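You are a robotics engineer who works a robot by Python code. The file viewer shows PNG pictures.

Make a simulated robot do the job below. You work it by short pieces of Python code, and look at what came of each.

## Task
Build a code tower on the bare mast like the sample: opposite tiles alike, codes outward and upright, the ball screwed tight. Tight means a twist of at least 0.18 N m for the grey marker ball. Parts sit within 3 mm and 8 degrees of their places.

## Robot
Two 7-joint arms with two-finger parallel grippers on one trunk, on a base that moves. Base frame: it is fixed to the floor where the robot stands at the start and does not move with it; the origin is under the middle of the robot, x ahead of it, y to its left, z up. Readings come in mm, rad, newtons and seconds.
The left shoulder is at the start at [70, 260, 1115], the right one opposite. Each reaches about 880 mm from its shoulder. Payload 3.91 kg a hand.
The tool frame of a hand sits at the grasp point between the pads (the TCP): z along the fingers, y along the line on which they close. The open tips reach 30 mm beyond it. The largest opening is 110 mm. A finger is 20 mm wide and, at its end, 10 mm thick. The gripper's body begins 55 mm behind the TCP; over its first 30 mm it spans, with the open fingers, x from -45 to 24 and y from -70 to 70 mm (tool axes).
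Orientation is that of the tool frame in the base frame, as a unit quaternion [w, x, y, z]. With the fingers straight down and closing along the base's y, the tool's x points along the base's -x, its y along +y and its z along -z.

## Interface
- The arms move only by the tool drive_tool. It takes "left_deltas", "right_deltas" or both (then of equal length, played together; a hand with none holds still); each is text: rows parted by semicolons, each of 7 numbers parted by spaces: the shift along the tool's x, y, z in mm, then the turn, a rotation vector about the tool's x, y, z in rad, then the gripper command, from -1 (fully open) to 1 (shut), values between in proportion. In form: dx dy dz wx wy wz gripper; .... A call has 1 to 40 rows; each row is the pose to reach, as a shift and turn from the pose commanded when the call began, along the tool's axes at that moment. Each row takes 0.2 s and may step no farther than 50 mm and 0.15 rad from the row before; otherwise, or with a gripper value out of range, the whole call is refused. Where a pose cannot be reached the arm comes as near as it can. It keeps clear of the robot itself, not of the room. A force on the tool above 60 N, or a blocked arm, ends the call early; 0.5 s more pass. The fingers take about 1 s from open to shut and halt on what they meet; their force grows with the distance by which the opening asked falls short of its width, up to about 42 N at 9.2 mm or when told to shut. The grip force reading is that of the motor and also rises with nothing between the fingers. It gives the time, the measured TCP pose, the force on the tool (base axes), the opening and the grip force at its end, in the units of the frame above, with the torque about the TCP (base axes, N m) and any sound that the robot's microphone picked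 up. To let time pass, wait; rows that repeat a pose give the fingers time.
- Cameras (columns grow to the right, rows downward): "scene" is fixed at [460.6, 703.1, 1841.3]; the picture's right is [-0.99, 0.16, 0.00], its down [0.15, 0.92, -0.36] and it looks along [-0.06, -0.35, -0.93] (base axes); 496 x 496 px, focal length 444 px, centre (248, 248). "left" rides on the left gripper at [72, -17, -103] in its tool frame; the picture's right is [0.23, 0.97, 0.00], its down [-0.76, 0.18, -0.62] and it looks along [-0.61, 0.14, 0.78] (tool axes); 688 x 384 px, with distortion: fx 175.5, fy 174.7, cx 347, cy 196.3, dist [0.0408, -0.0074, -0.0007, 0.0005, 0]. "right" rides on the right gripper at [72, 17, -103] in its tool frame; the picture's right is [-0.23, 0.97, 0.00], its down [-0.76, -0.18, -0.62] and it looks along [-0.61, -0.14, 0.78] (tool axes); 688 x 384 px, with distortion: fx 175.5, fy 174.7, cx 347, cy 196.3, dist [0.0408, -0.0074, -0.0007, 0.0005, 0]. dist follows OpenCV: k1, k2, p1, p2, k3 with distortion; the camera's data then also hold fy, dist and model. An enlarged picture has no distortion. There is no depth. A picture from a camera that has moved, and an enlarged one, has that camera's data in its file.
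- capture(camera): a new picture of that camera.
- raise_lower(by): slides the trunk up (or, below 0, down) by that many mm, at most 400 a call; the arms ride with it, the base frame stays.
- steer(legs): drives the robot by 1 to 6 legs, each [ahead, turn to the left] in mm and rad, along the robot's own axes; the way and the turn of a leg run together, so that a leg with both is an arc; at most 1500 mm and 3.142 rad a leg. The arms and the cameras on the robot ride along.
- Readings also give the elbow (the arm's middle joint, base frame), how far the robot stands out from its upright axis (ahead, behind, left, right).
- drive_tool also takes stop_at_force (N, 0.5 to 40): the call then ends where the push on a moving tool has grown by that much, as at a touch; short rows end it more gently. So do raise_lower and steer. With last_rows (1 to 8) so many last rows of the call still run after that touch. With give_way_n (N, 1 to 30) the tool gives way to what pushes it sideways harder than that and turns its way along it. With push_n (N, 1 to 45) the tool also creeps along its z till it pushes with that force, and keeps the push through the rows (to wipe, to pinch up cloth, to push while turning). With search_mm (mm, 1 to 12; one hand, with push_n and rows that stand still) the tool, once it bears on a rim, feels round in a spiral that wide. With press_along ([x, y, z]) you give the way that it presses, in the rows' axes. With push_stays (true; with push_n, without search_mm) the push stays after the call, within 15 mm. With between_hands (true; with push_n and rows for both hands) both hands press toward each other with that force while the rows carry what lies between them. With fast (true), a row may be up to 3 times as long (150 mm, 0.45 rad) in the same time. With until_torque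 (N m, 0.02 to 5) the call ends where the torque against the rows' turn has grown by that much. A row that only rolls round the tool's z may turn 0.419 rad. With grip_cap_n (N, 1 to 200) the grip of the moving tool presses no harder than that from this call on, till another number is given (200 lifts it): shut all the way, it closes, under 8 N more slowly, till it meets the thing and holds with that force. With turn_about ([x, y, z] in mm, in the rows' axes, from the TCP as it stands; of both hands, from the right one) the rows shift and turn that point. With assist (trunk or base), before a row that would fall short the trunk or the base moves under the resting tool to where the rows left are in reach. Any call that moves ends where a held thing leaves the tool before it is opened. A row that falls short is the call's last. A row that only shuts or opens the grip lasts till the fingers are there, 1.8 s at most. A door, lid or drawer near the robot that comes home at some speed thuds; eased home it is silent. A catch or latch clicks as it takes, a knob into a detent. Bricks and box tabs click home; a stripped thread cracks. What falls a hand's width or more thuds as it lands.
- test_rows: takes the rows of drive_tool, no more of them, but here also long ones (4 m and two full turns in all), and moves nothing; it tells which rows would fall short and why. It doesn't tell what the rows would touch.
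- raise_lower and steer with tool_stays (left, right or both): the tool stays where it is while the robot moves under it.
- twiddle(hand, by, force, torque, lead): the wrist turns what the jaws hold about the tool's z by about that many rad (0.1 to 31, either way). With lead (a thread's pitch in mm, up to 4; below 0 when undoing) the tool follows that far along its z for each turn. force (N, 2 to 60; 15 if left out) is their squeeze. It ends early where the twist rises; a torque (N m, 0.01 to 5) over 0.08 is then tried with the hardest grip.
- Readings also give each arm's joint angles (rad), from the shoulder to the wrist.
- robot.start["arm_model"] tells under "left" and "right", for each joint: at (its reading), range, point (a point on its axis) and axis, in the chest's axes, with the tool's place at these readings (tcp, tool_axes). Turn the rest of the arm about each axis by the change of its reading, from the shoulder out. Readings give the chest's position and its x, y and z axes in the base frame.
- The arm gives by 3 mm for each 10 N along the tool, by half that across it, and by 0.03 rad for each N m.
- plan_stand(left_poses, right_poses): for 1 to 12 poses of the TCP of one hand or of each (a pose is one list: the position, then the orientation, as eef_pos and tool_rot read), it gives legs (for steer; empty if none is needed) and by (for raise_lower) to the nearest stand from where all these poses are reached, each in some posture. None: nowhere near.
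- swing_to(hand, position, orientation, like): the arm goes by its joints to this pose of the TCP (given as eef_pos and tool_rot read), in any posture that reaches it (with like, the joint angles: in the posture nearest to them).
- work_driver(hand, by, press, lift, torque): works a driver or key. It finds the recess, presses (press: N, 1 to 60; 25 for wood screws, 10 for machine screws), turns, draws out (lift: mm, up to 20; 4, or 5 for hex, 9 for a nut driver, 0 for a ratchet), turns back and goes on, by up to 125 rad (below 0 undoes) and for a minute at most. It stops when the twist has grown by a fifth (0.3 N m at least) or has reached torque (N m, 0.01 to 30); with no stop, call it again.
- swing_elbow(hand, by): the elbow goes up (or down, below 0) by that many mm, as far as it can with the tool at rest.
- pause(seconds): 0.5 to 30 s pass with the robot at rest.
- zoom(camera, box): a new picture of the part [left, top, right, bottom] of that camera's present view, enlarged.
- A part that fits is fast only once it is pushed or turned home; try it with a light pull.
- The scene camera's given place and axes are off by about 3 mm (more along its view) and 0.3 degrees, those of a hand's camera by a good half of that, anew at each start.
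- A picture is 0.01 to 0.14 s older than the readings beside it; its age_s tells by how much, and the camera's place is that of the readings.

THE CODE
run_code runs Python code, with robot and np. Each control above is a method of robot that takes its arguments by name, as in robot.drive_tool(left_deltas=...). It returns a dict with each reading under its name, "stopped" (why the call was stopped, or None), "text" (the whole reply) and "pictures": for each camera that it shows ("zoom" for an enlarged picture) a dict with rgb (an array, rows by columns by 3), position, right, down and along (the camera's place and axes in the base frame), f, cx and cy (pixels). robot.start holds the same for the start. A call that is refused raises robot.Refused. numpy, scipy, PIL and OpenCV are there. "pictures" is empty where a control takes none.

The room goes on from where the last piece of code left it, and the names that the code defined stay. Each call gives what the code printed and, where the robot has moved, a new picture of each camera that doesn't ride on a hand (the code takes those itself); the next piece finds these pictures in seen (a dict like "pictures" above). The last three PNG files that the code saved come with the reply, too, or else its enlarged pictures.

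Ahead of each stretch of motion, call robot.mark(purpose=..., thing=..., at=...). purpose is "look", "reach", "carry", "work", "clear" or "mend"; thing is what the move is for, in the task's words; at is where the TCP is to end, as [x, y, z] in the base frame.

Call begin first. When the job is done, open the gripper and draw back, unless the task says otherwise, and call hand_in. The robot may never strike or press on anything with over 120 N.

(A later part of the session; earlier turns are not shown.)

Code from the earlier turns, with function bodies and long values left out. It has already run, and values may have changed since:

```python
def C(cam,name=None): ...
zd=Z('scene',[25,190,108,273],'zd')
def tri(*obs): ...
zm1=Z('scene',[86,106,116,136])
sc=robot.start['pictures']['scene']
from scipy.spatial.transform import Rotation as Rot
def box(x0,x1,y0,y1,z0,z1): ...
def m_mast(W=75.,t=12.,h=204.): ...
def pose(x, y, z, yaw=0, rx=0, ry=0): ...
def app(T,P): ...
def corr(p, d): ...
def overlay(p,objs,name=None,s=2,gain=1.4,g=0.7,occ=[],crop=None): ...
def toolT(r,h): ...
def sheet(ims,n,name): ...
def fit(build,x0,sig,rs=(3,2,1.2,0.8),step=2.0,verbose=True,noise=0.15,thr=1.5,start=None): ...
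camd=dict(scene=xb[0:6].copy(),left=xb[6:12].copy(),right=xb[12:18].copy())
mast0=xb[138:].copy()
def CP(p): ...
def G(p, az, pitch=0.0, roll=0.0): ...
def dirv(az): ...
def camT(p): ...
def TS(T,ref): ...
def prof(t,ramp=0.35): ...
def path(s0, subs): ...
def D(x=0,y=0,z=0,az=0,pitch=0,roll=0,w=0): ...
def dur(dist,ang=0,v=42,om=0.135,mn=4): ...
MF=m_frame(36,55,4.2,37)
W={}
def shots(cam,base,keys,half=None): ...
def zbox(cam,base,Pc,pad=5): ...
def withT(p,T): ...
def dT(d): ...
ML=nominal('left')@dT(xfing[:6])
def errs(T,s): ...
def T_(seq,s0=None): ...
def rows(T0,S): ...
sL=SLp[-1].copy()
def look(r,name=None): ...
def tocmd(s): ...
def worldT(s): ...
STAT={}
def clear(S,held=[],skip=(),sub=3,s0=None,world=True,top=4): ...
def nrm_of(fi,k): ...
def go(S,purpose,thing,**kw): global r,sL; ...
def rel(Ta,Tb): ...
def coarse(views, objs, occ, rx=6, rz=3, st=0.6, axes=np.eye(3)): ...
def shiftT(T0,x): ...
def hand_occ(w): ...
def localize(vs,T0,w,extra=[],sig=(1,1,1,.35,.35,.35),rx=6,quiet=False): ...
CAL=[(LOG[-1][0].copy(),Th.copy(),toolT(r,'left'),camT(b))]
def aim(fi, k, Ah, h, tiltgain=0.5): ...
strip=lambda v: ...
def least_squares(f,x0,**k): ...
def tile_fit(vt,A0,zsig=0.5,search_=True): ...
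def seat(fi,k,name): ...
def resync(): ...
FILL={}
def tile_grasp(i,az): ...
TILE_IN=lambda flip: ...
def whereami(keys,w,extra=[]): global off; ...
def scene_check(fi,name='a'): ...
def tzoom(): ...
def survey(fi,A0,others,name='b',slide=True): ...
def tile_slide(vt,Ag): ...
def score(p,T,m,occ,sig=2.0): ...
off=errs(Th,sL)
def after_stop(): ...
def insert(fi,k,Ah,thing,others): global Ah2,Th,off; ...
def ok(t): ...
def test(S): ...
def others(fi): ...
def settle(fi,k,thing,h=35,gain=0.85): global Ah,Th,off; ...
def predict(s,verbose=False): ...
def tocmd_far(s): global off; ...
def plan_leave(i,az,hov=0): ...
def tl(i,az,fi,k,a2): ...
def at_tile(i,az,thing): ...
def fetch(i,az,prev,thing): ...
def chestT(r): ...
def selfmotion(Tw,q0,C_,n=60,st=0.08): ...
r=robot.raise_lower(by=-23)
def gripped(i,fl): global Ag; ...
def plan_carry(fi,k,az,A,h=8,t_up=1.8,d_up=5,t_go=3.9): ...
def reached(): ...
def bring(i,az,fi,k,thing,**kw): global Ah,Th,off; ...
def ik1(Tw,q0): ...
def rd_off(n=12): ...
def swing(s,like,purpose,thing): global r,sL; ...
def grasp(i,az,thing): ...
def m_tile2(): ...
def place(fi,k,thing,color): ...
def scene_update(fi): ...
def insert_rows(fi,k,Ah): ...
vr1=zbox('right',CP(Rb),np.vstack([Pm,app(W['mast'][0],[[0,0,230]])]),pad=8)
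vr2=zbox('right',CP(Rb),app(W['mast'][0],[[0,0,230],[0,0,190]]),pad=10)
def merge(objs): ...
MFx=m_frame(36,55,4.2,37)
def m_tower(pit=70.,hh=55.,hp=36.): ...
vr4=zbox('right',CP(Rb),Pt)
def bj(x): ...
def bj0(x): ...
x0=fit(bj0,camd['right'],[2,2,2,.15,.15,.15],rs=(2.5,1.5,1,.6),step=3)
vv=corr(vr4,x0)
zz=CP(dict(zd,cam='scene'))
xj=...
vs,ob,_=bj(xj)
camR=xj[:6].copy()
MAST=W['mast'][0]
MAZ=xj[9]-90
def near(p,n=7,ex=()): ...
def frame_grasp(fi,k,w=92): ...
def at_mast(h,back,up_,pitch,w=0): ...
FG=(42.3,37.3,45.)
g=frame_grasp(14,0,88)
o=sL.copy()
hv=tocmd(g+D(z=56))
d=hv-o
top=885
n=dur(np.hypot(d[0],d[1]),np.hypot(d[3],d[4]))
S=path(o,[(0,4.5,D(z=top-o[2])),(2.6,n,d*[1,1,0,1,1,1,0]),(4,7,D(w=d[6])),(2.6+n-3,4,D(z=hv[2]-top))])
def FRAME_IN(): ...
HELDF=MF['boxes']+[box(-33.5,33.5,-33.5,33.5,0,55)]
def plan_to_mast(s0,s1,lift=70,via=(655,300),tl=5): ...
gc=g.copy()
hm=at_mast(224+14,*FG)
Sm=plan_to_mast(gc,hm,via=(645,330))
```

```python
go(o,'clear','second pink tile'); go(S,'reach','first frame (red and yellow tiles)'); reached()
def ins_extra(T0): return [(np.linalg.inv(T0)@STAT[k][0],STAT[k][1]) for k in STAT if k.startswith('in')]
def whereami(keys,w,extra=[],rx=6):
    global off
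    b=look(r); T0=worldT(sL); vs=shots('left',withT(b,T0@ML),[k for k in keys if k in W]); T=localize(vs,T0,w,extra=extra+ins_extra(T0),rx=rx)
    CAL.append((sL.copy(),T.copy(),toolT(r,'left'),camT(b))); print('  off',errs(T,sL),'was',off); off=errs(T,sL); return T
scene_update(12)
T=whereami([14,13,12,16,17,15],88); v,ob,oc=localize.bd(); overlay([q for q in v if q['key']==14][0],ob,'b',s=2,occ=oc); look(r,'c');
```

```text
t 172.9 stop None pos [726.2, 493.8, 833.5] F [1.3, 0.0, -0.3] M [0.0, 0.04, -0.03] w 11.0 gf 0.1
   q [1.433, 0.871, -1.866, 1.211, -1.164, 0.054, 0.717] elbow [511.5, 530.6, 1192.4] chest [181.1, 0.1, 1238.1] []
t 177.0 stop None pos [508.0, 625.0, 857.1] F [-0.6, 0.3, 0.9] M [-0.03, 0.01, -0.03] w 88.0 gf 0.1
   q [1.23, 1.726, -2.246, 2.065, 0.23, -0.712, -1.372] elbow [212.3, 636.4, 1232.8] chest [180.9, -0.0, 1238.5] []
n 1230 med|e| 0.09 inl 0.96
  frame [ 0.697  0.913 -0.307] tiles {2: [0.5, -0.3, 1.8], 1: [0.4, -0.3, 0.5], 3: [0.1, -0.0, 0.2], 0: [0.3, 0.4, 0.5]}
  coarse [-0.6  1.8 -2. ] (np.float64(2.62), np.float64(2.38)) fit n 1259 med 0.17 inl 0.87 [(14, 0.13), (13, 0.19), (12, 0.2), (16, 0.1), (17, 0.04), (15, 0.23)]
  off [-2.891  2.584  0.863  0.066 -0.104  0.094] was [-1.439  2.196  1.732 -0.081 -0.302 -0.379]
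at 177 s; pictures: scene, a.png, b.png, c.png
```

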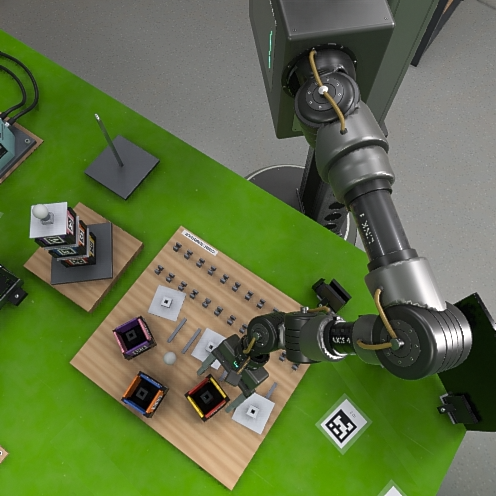

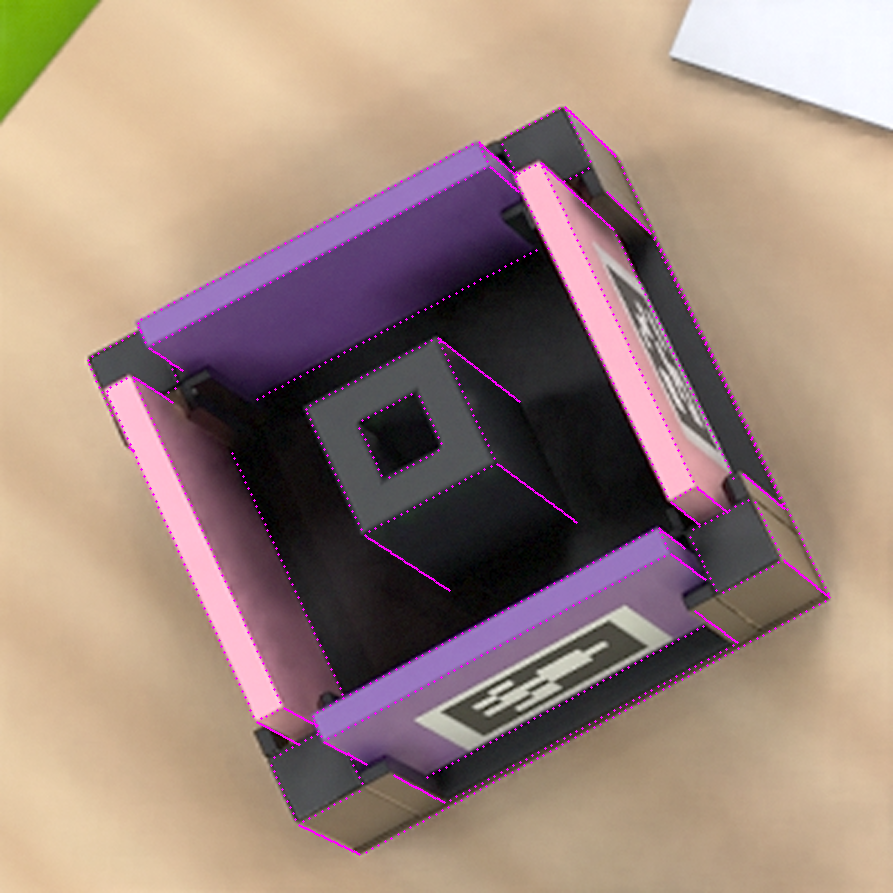

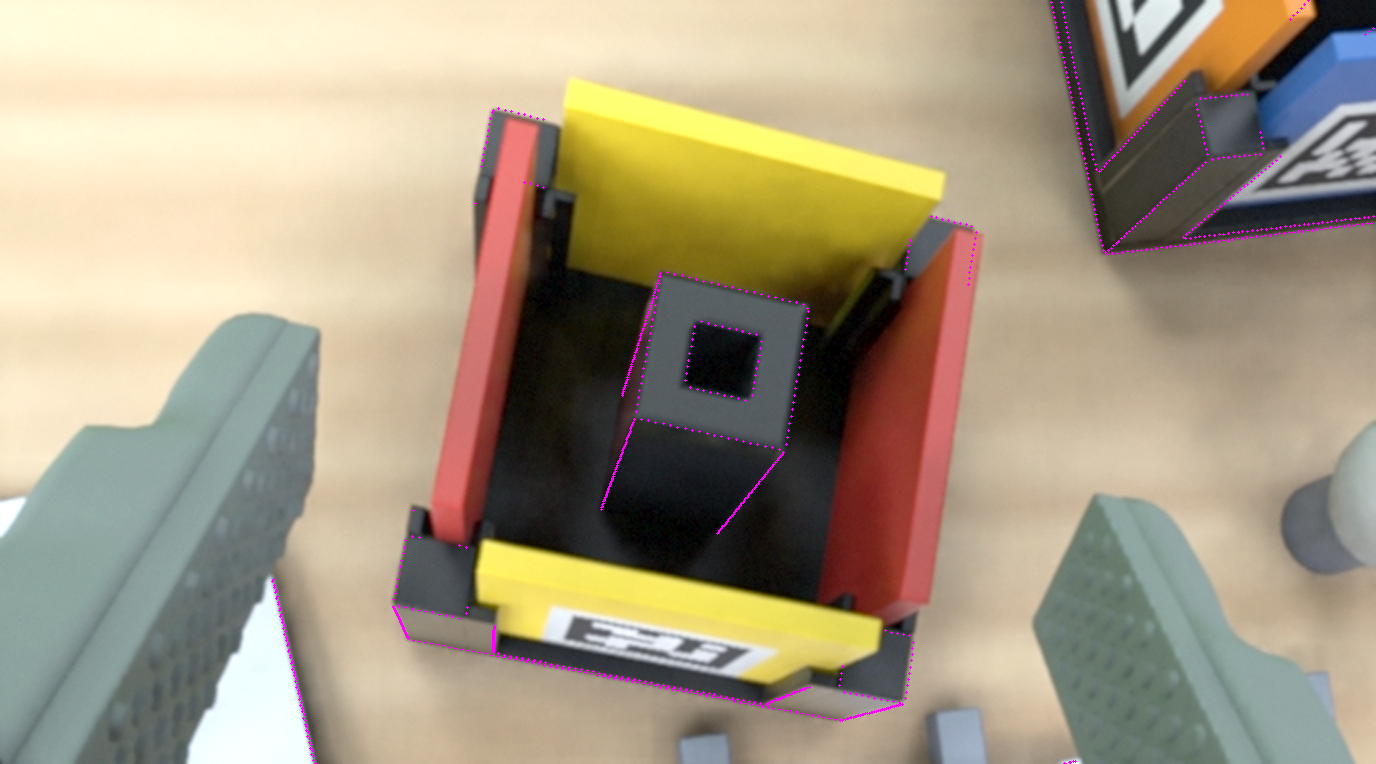

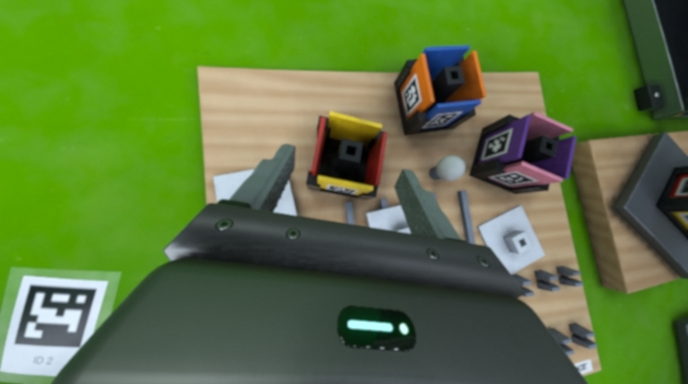

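```python
def grab(g,thing,wmin,wmax,n=6):
    gc=tocmd(g); d=gc-sL; d[6]=0
    A=path(sL,[(0,n,d*[0,0,1,0,0,0,0]),(0,3,d*[1,1,0,1,1,1,0])]); c=A[-1].copy(); c[6]=0; print(clear(A,top=4)); test(np.vstack([A,c]))
    go(np.vstack([A,c]),'reach',thing); reached(); assert wmin<r['left_grip_width']<wmax
grab(frame_grasp(14,0,88),'first frame (red and yellow tiles)',70,76)
def loaded():
    ob=[(np.eye(4),MFx)]+[(pose(0,0,0,90*k)@pose(0,31,4.2),dict(boxes=[box(-26.4,26.4,-2.5,2.5,0,50.5)],edges=[])) for k in range(4)]
    return merge(ob)
MLD=loaded()
def held_fit(m,A0,w,name='b',sig=(2,1,2,.4,1.5,.4),pad=6,rx=4):
    b=withT(look(r),ML); B=np.array(m['boxes']); lo,hi=B[:,0].min(0),B[:,1].max(0)
    v=withT(zbox('left',b,app(A0,[[a,b_,c] for a in (lo[0],hi[0]) for b_ in (lo[1],hi[1]) for c in (lo[2],hi[2])]),pad=pad),ML); oc=[(np.eye(4),hand_occ(w))]
    f=lambda x:A0@pose(0,0,20)@dT(x)@pose(0,0,-20); best=(-1,)
    for ry in (0,-1.5,1.5,-3,3,-5,5):
        A=f([0,0,0,0,ry,0]); s=A[:3,:3].T@coarse([v],[(A,m)],oc,rx=rx,rz=3,st=0.5,axes=A[:3,:3])
        if coarse.q[0]>best[0]+0.02: best=(coarse.q[0],s,ry)
    x=fit(lambda x:([v],[(f(x),m)],oc),[*best[1],0,best[2],0],sig,rs=(1.5,1,.6,.4),step=1.0,noise=0.1,verbose=False)
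    print('  in hand',x,'sd',fit.sd,'n %d med %.2f inl %.2f'%fit.q); overlay(v,[(f(x),m)],name,s=2,occ=oc,gain=1.4,g=0.65); return f(x)
T=whereami([13,12,16,17,15],74); print(rel(FRAME_IN(),np.linalg.inv(T)@W[14][0]))
Ag=held_fit(MLD,FRAME_IN(),73)
```

```text
[(('hand', 'rail3'), (3.3, 5.0)), (('hand', 14), (7.0, 5.0)), (('hand', 17), (7.0, 5.0)), (('hand', 'board'), (9.0, 5.0))]
t 179.8 stop None pos [508.5, 623.1, 802.2] F [-0.8, 0.8, 1.1] M [0.03, 0.03, 0.02] w 73.3 gf 41.7
   q [1.045, 1.538, -2.307, 1.918, 0.494, -0.702, -1.353] elbow [269.2, 637.9, 1204.5] chest [181.5, -1.1, 1239.7] []
  coarse [ 0.  -0.6 -0. ] (np.float64(3.02), np.float64(2.68)) fit n 1056 med 0.17 inl 0.87 [(13, 0.16), (12, 0.22), (16, 0.12), (17, 0.1), (15, 0.18)]
  off [-2.594  1.853  0.664  0.15  -0.142  0.036] was [-2.891  2.584  0.863  0.066 -0.104  0.094]
[ 0.056  0.789  0.144 -0.017 -0.262  0.058]
  in hand [ 0.135  0.126 -0.397  0.193 -0.124  0.541] sd [0.043 0.037 0.122 0.09  0.088 0.062] n 516 med 0.15 inl 0.85
at 180 s; pictures: scene, b.png
```

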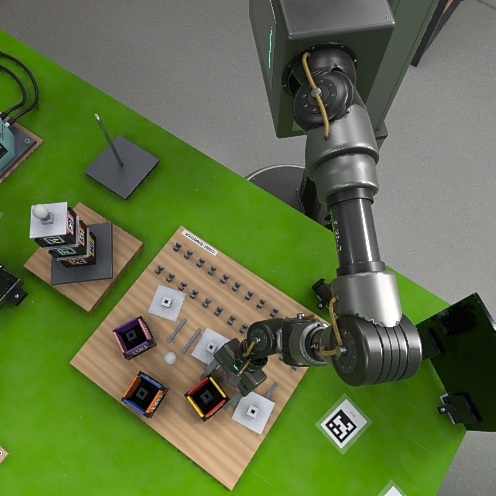

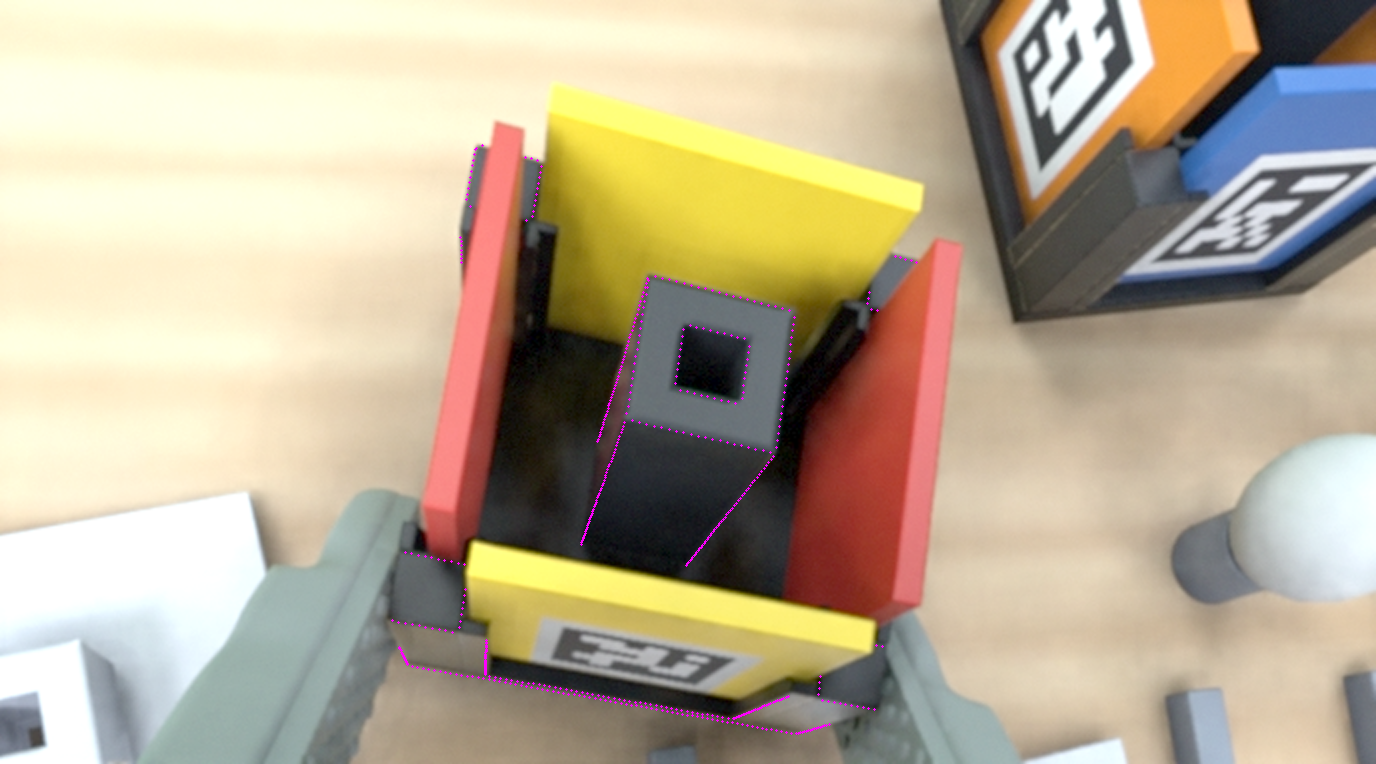

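```python
def take(fi):
    W.pop(fi)
    for k in range(4): STAT.pop('in%d_%d'%(fi,k),None); FILL.pop((fi,k),None)
take(14); THING='first frame (red and yellow tiles)'
S=path(sL,[(0,4.5,D(z=25))]); go(S,'carry',THING); reached()
Ah=held_fit(MLD,Ag,73)
```

```text
t 180.9 stop None pos [508.2, 623.5, 825.6] F [0.4, -0.6, -1.7] M [-0.02, 0.0, 0.0] w 73.3 gf 41.7
   q [1.082, 1.616, -2.25, 1.984, 0.396, -0.7, -1.367] elbow [248.7, 639.6, 1217.3] chest [181.4, -1.0, 1239.6] []
  in hand [ 0.14  -0.067  0.024 -0.102 -0.229  0.063] sd [0.038 0.039 0.104 0.088 0.075 0.06 ] n 527 med 0.13 inl 0.85
at 181 s; pictures: scene, b.png
```

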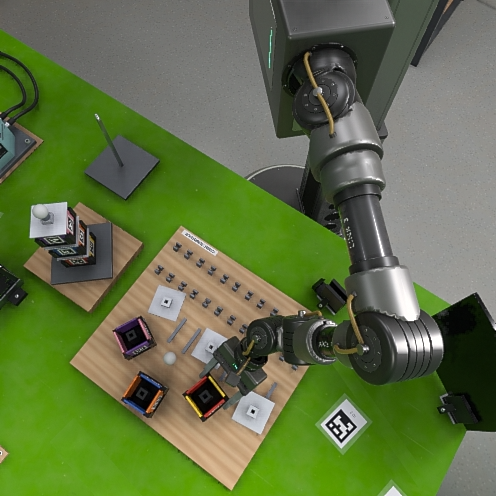

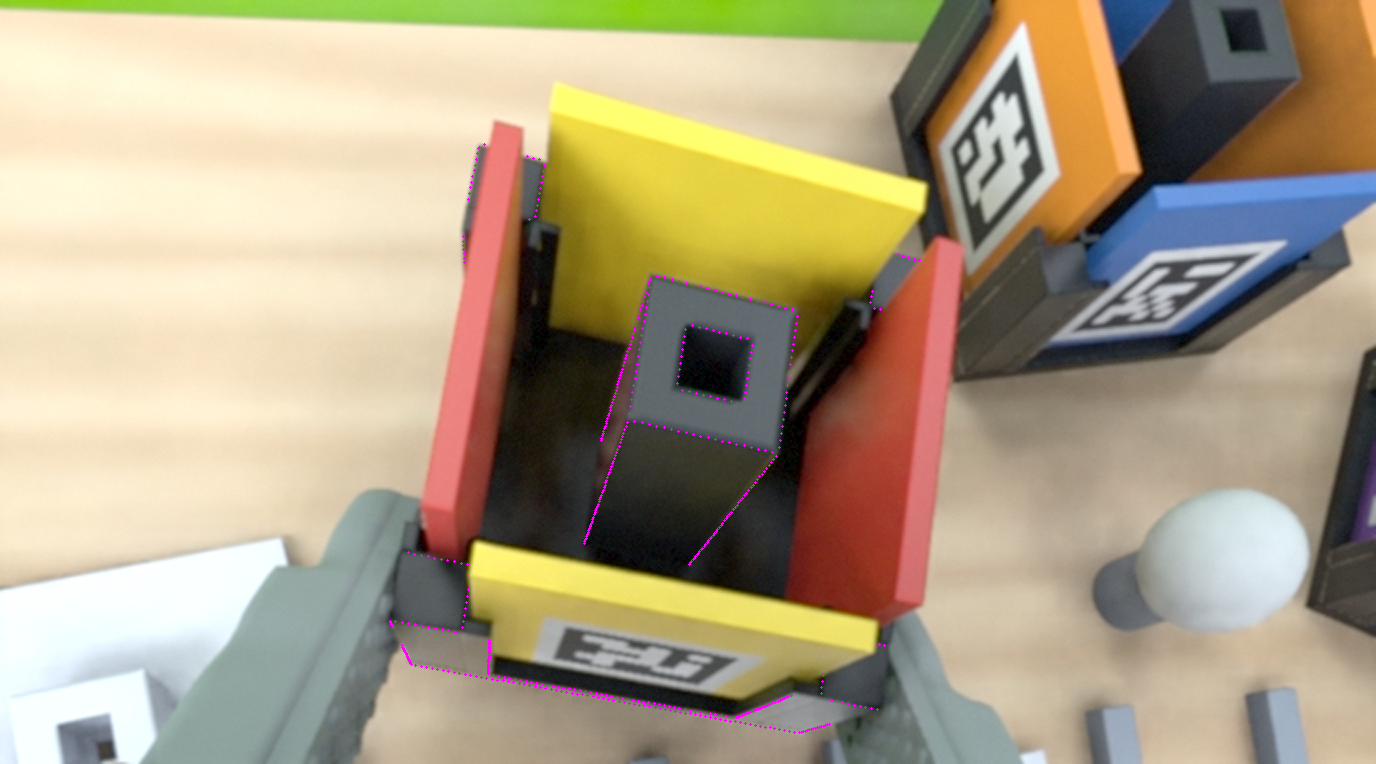

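```python
off=np.array([-0.5,-0.5,0,0,0,0.])
hm=tocmd(at_mast(224+20,*FG)); Sm=plan_to_mast(sL,hm,lift=55,via=(640,330),tl=4)
print(len(Sm),clear(Sm,held=[(Ah,HELDF)],top=6)); test(Sm); print(rows.mx); print(Sm[::2].round())
go(Sm,'carry',THING); reached()
Ah=held_fit(MLD,Ah,73); look(r,'c'); Rb=C('right','a'); Rb['cam']='right'
```

```text
24 [(('load', 'stud'), (17.6, 20.7)), (('load', 'rail2'), (19.7, 0.0)), (('load', 16), (20.1, 0.0)), (('load', 'rail3'), (21.5, 0.0)), (('load', 'sample'), (27.8, 15.0)), (('load', 17), (28.6, 0.0))]
[42.204, 0.107]
[[ 511.  625.  829.   30.   45.   -0.    0.]
 [ 511.  624.  865.   30.   45.   -0.    0.]
 [ 527.  597.  881.   26.   45.   -0.    0.]
 [ 560.  537.  881.   16.   45.   -0.    0.]
 [ 590.  471.  883.    4.   45.   -0.    0.]
 [ 617.  404.  904.   -9.   45.   -0.    0.]
 [ 638.  336.  945.  -21.   45.   -0.    0.]
 [ 655.  266.  989.  -33.   45.   -0.    0.]
 [ 667.  195. 1030.  -42.   45.   -0.    0.]
 [ 673.  123. 1049.  -44.   45.   -0.    0.]
 [ 673.   56. 1051.  -44.   45.    0.    0.]
 [ 672.   32. 1051.  -44.   45.    0.    0.]]
t 186.1 stop None pos [669.6, 31.0, 1050.0] F [-0.4, 0.3, 0.2] M [0.02, 0.04, -0.01] w 73.3 gf 41.9
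   q [1.772, 0.403, -1.785, 2.258, -0.93, -0.62, -0.618] elbow [605.6, 380.1, 1303.7] chest [181.0, 0.6, 1239.6] []
  in hand [ 0.076 -0.156 -0.182  0.023  0.08   0.171] sd [0.037 0.034 0.09  0.081 0.075 0.059] n 542 med 0.16 inl 0.92
at 186 s; pictures: scene, b.png, c.png, a.png
```

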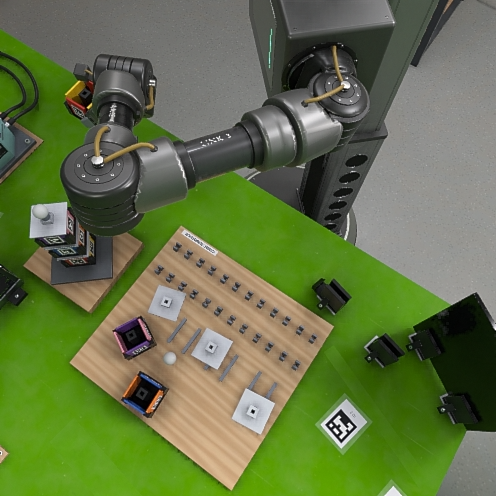

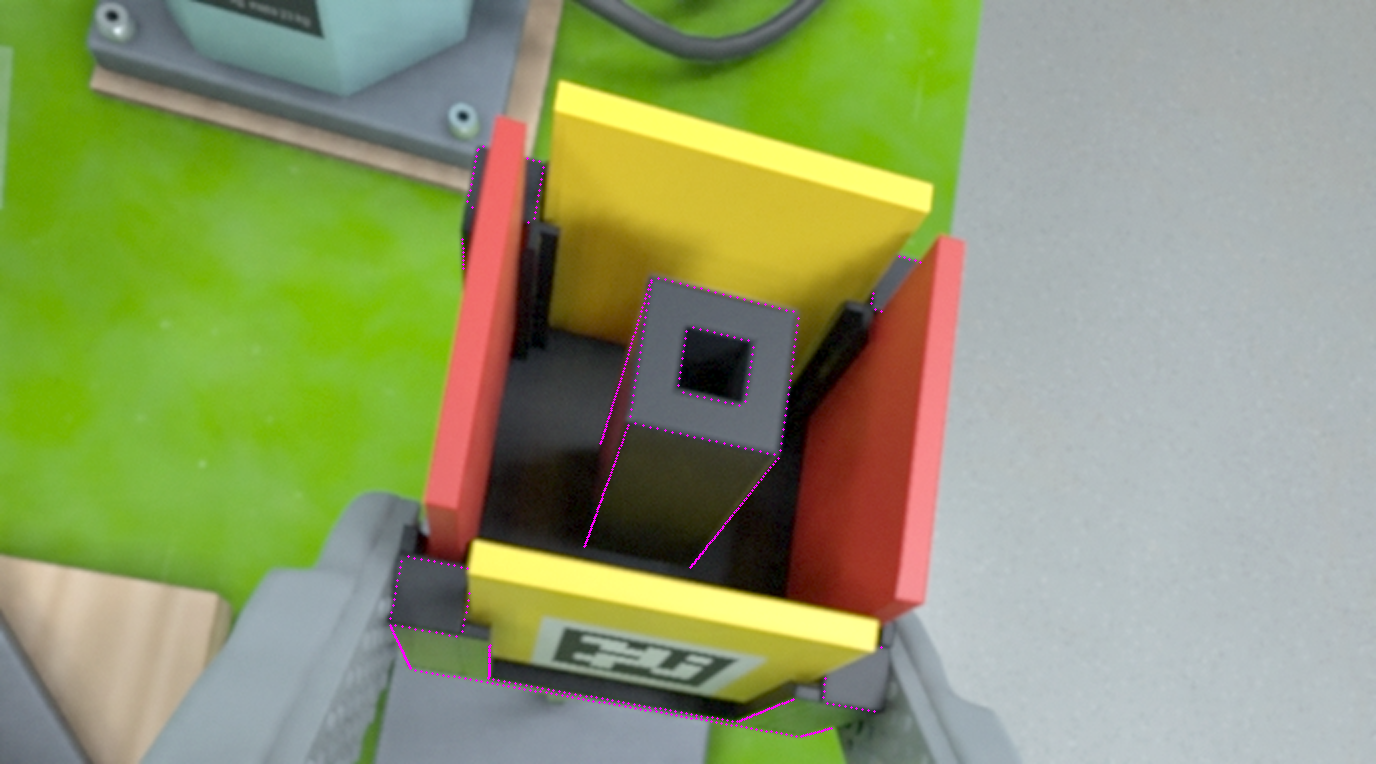

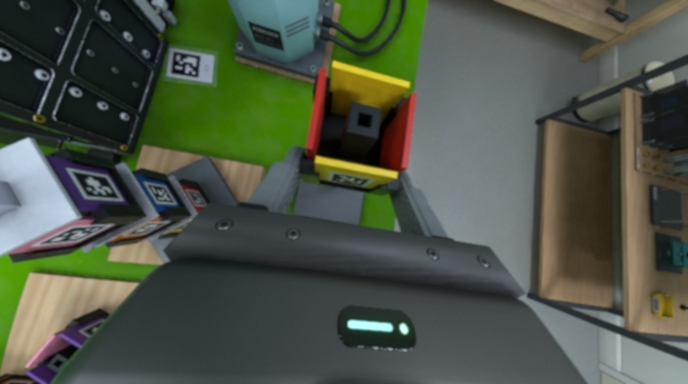

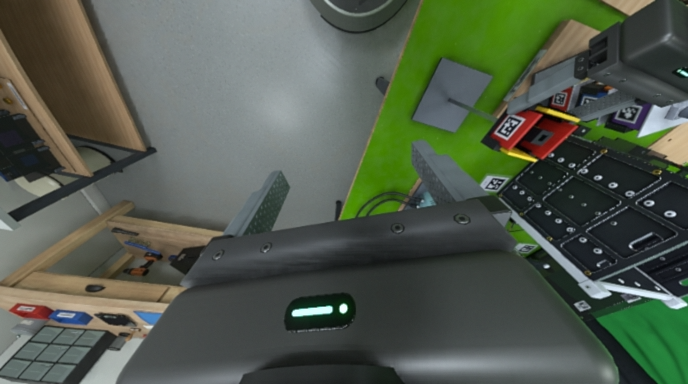

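```python
def corners(T,m):
    B=np.array(m['boxes']); lo,hi=B[:,0].min(0),B[:,1].max(0); return app(T,[[a,b_,c] for a in (lo[0],hi[0]) for b_ in (lo[1],hi[1]) for c in (lo[2],hi[2])])
ARM=[box(-45,26,-72,72,-95,-54),box(-55,48,-58,58,-290,-95),box(50,105,-45,8,-140,-88)]
STACK=[]
def mast_survey(m,A,w,name='b',use_scene=True,rx=7):
    global off
    T0=worldT(sL); bl=withT(look(r),T0@ML); br=C('right'); br['cam']='right'; cr=corr(br,camR)
    fixed=[tuple(W['mast']),tuple(W['sample'])]+STACK; nf=len(fixed); st=list(range(2,nf))
    base=app(MAST,[[a,b_,0] for a in (-75,75) for b_ in (-75,75)]); top=app(MAST,[[0,0,225]])
    R_=[dict(zbox('right',cr,np.vstack([base,top]),pad=6),only=[0]+st),dict(zbox('right',cr,corners(*W['sample'])[[0,2,4,6]]),only=[1]),dict(zbox('right',cr,corners(T0@A,m),pad=8),only=[nf])]
    Lv=[dict(v,only=o) for v,o in ((zbox('left',bl,app(W['sample'][0],[[a,b_,z] for a in (-37,37) for b_ in (-37,37) for z in (0,210)])),[1]),(zbox('left',bl,base),[0]+st)) if v is not None]
    Sv=[dict(CP(zbox('scene',CP(sc),corners(T0@A,m),pad=5)),only=[nf])] if use_scene else []
    def bd(x):
        T=shiftT(T0,x); bd.T=T
        return [corr(v,x[6:12]) for v in R_]+[withT(v,T@ML) for v in Lv]+Sv,fixed+[(T@A,m)],[(T,hand_occ(w)[:4]+ARM[:1])]
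    for v in R_+Sv: v['occ']=[(T0,ARM[1:])]
    x=np.r_[np.zeros(6),camR]
    v,ob,oc=bd(x); s=coarse(v[:2],ob,oc+[(T0,ARM[1:])],rx=3,rz=2); x[6:9]-=camT(v[0])[:3,:3].T@s
    x=fit(lambda y:(lambda b_:(b_[0][:2],b_[1],b_[2]))(bd(y)),x,[0]*6+[1.5,1.5,1.5,.12,.12,.12],rs=(1.5,1,.6),step=3,verbose=False)
    v,ob,oc=bd(x); s=coarse([v[2]]+v[3+len(Lv):],ob,oc+[(T0,ARM[1:])],rx=rx,rz=4,st=0.7); x[:3]=s; print('  coarse',s,coarse.q)
    x=fit(bd,x,[1.5,1.5,1.5,.35,.35,.35]+[1,1,1,.1,.1,.1],rs=(1.5,1.2,.8,.5),step=2,verbose=False)
    print('  n %d med %.2f inl %.2f'%fit.q,[(m_[0],m_[1],len(e),round(float(np.median(np.abs(e))),2)) for m_,e in zip(fit.M,fit.e)])
    v,ob,oc=bd(x); T=bd.T
    if name: sheet([overlay(q,ob,None,s=0.95,occ=oc,gain=1.3,g=0.7) for q in v],3,name)
    print('  off',errs(T,sL),'was',off); off=errs(T,sL); e=rel(MAST@pose(0,0,0,-90),T@A); print('on the mast axes',e); mast_survey.v=v; return T,e
Th,e=mast_survey(MLD,Ah,73)
```

```text
coarse [0.  2.8 0. ] (np.float64(3.23), np.float64(2.7))
  n 2134 med 0.18 inl 0.78 [(0, 0, 692, 0.27), (1, 1, 470, 0.16), (2, 2, 262, 0.14), (3, 1, 555, 0.18), (4, 0, 73, 0.17), (5, 2, 82, 0.11)]
  off [-0.61   2.192  0.304  0.234 -0.215  0.133] was [-0.5 -0.5  0.   0.   0.   0. ]
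on the mast axes [ -1.495   2.125 243.745   0.432  -0.269   0.907]
at 186 s; pictures: b.png
```

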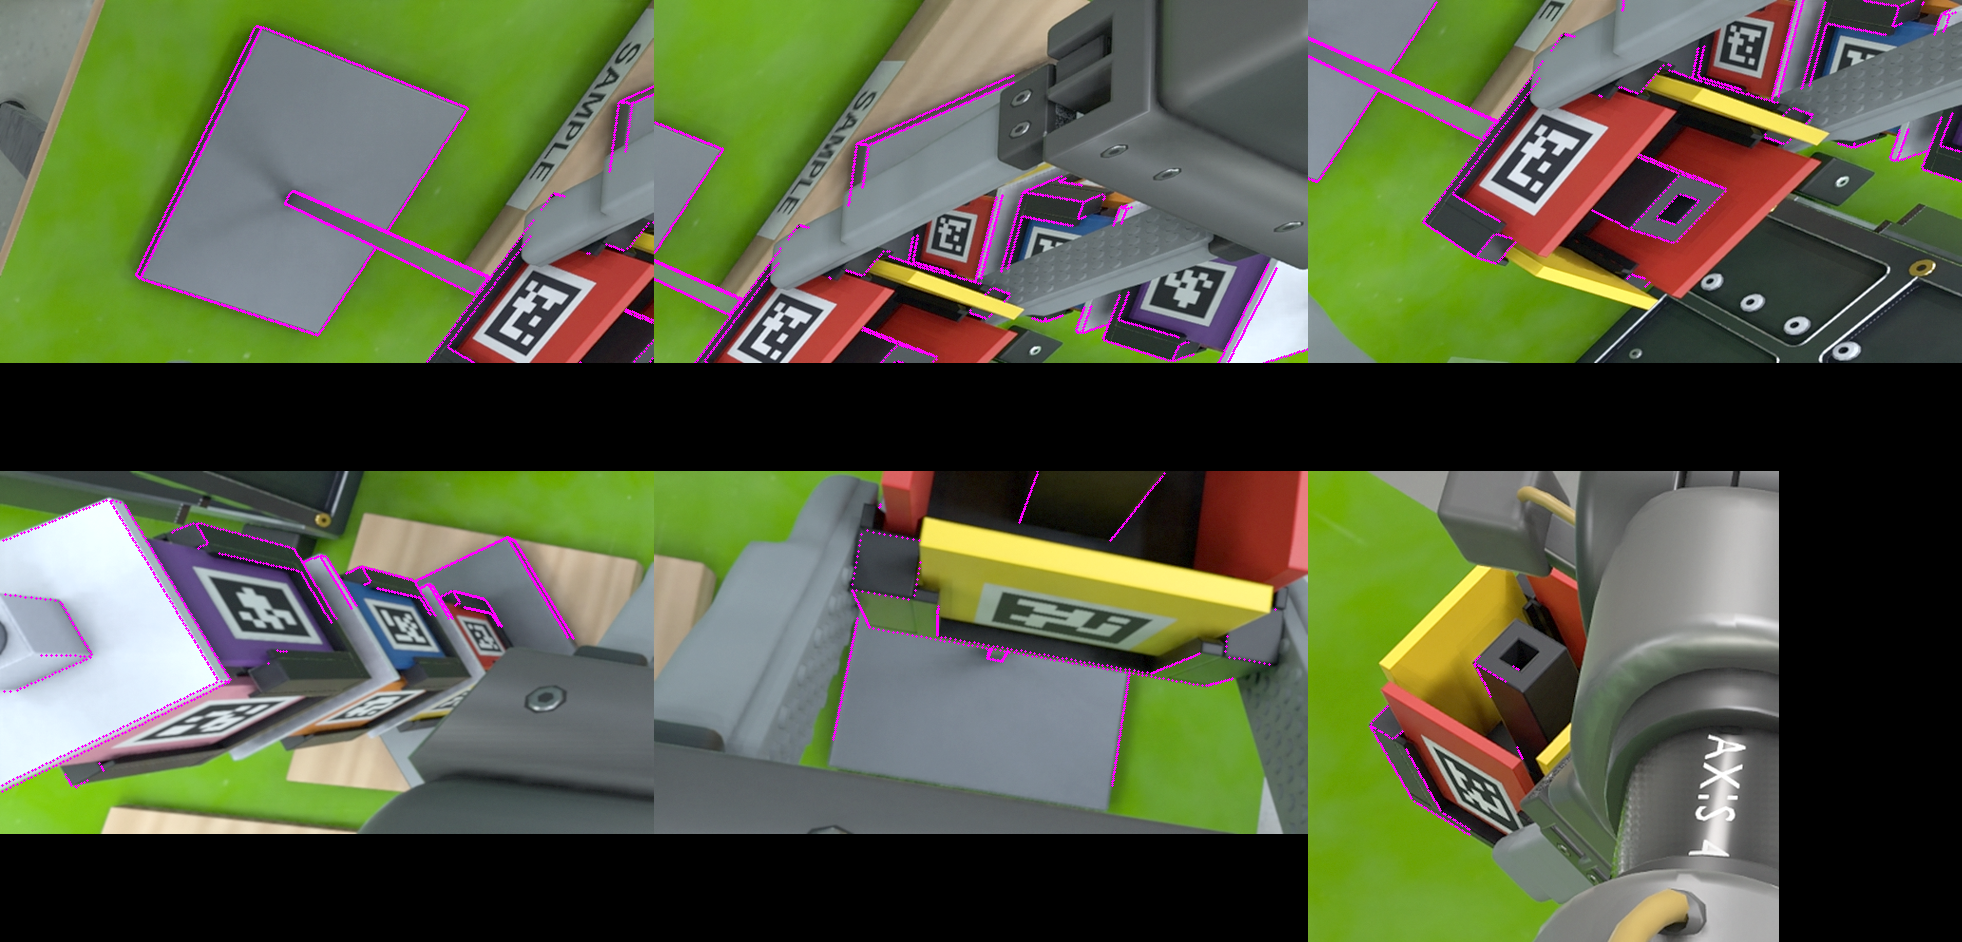

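```python
def aim_mast(A,h):
    T=MAST@pose(0,0,h,-90)@np.linalg.inv(A); T[:3,3]-=off[:3]; T[:3,:3]=Rot.from_rotvec(-np.radians(off[3:6])).as_matrix()@T[:3,:3]
    return np.r_[TS(T,sL),sL[6]]
def down_rows(A,e,hs,gain=0.9,nlat=2):
    t=aim_mast(A,e[2]); d=(t-sL)*gain; d[2]=(t-sL)[2]
    return np.array([sL+d*min(1,(i+1)/nlat)+D(z=h-e[2]) for i,h in enumerate(hs)])
hs=[241.5,237.5,233,228.5,225,222,218,213.5,209.5,206.5,204,201,197.5,195.5,195]
S=down_rows(Ah,e,hs,nlat=3); test(S); go(S,'carry',THING,stop_at_force=5); after_stop()
Ah=held_fit(MLD,Ah,73,name='a'); Th,e=mast_survey(MLD,Ah,73)
```

```text
t 189.3 stop None pos [669.2, 29.4, 1002.5] F [-0.8, 0.1, -1.2] M [0.02, 0.03, -0.02] w 73.3 gf 41.9
   q [1.627, 0.424, -1.801, 2.213, -0.841, -0.703, -0.792] elbow [604.3, 391.2, 1253.3] chest [181.2, 0.4, 1239.6] []
  in hand [-0.057  0.104  0.118  0.074  0.035 -0.13 ] sd [0.037 0.033 0.099 0.081 0.079 0.059] n 539 med 0.15 inl 0.92
  coarse [0. 0. 1.] (np.float64(3.45), np.float64(3.06))
  n 1862 med 0.22 inl 0.73 [(0, 0, 609, 0.25), (1, 1, 387, 0.15), (2, 2, 272, 0.13), (3, 1, 481, 0.49), (4, 0, 38, 0.13), (5, 2, 75, 0.09)]
  off [-0.519  2.12   1.283  0.136 -0.346 -0.085] was [-0.61   2.192  0.304  0.234 -0.215  0.133]
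on the mast axes [  0.003   0.203 196.237   0.137  -0.154  -0.258]
at 189 s; pictures: scene, a.png, b.png
```

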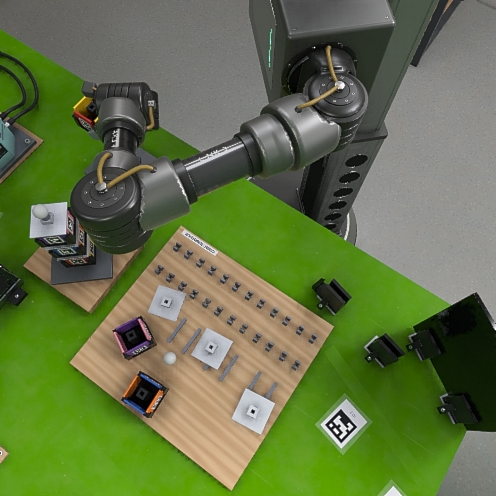

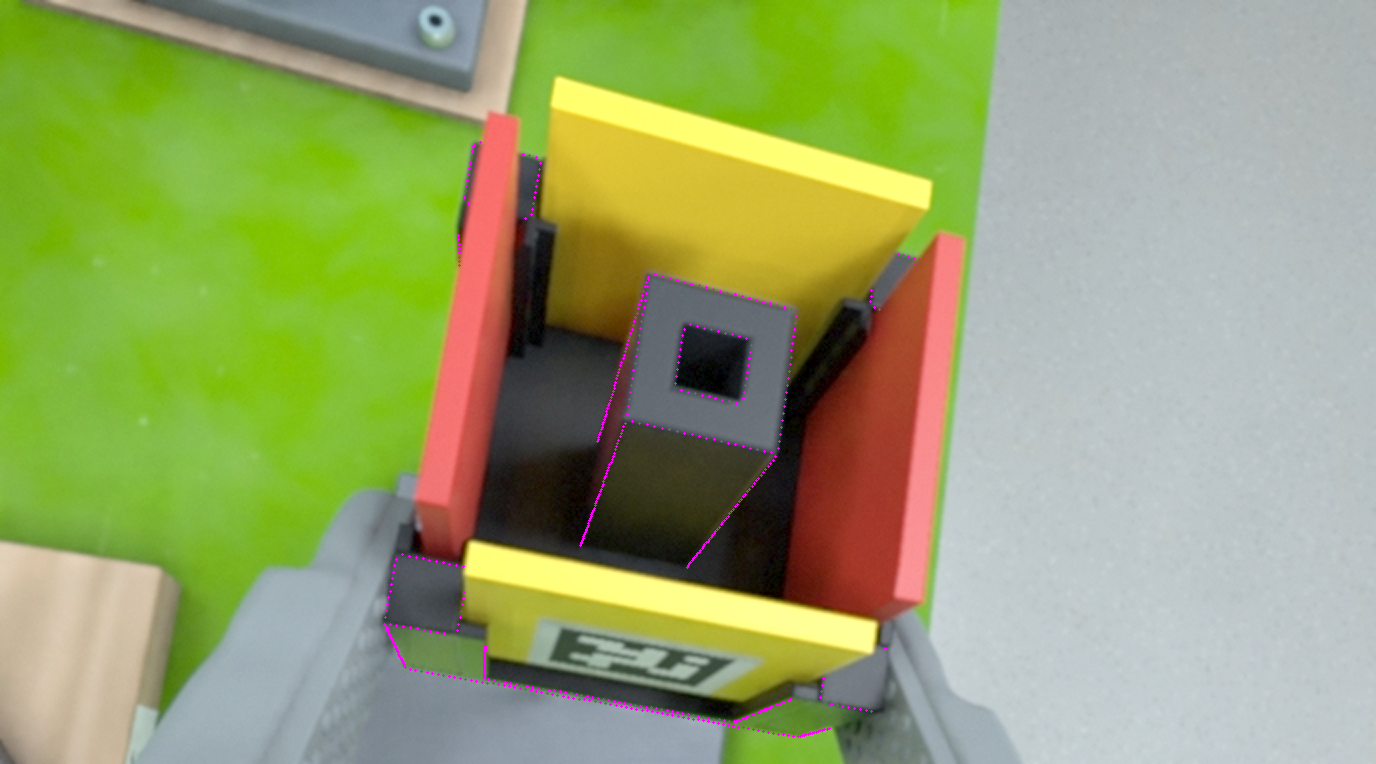

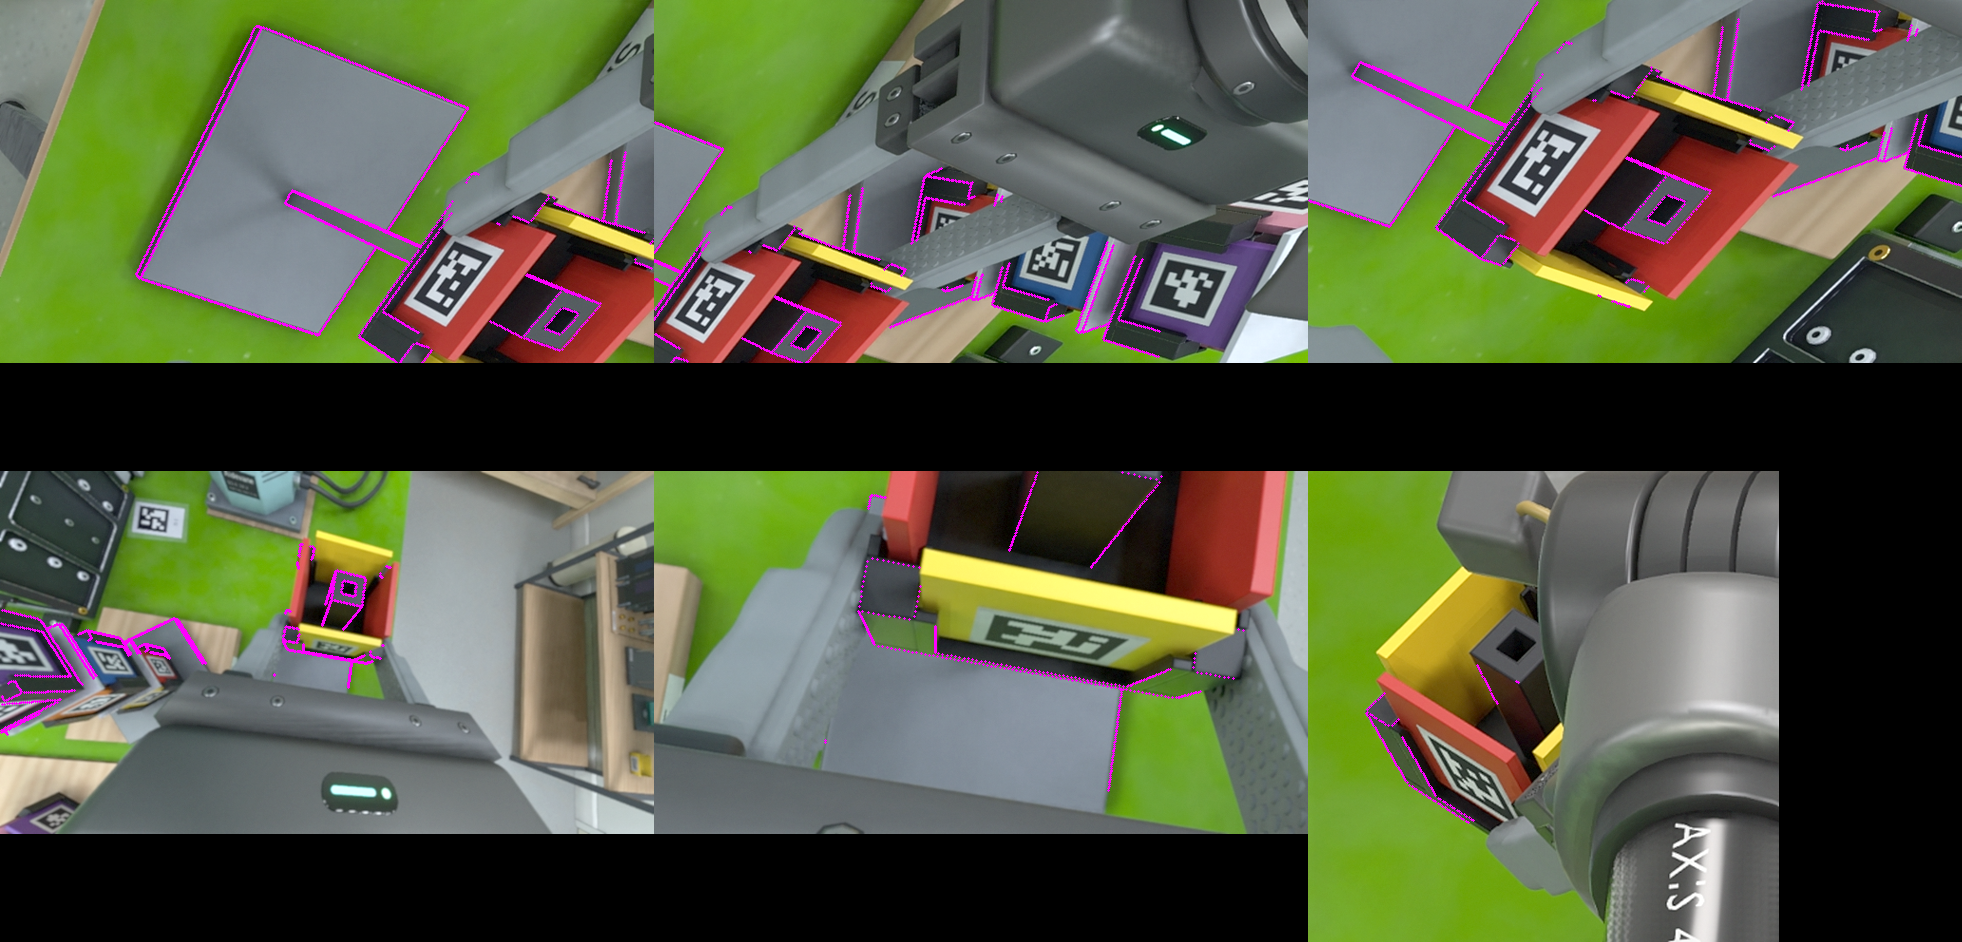

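```python
def slide_rows(e,h_end,step=4.95):
    h0=e[2]; hs=[h0-2]; n=int(np.ceil((h0-2-(h_end+4))/step)); hs+=list(np.linspace(h0-2,h_end+4,n+1)[1:])+[h_end+1.5,h_end,h_end-1]
    if len(hs)>40: return slide_rows(e,h_end,step*1.05)
    return np.array([sL+D(z=h-h0) for h in hs])
S=slide_rows(e,0); print(len(S),clear(S[-3:],skip=('stud',),top=4),clear(S[::4],top=3)); test(S)
go(S,'carry',THING,stop_at_force=9); after_stop()
Ah=held_fit(MLD,Ah,73,name='a'); Th,e=mast_survey(MLD,Ah,73,use_scene=False)
```

```text
39 [(('hand', 'mast'), (8.5, 2.0)), (('hand', 'table'), (18.3, 2.0))] [(('hand', 'mast'), (10.3, 0.7)), (('hand', 'stud'), (11.3, 0.0)), (('hand', 'table'), (20.8, 9.0))]
t 197.9 stop None pos [670.6, 28.6, 808.4] F [-0.7, 0.0, 5.4] M [0.15, -0.06, -0.01] w 73.3 gf 41.6
   q [1.136, 0.454, -1.939, 1.873, -0.171, -0.777, -1.597] elbow [565.8, 400.5, 1078.8] chest [180.5, -1.1, 1239.4] []
  in hand [ 0.089 -0.19  -0.217 -0.2    0.241  0.328] sd [0.035 0.036 0.11  0.097 0.08  0.055] n 521 med 0.17 inl 0.86
  coarse [0.7 0.  1. ] (np.float64(3.2), np.float64(3.05))
  n 2378 med 0.19 inl 0.77 [(0, 0, 540, 0.33), (1, 1, 1336, 0.18), (2, 2, 301, 0.14), (3, 0, 201, 0.15)]
  off [-0.262  1.901  3.286  0.326 -0.523 -0.38 ] was [-0.519  2.12   1.283  0.136 -0.346 -0.085]
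on the mast axes [ 0.336 -0.083  0.779  0.197  0.091 -0.225]
at 198 s; pictures: scene, a.png, b.png
```

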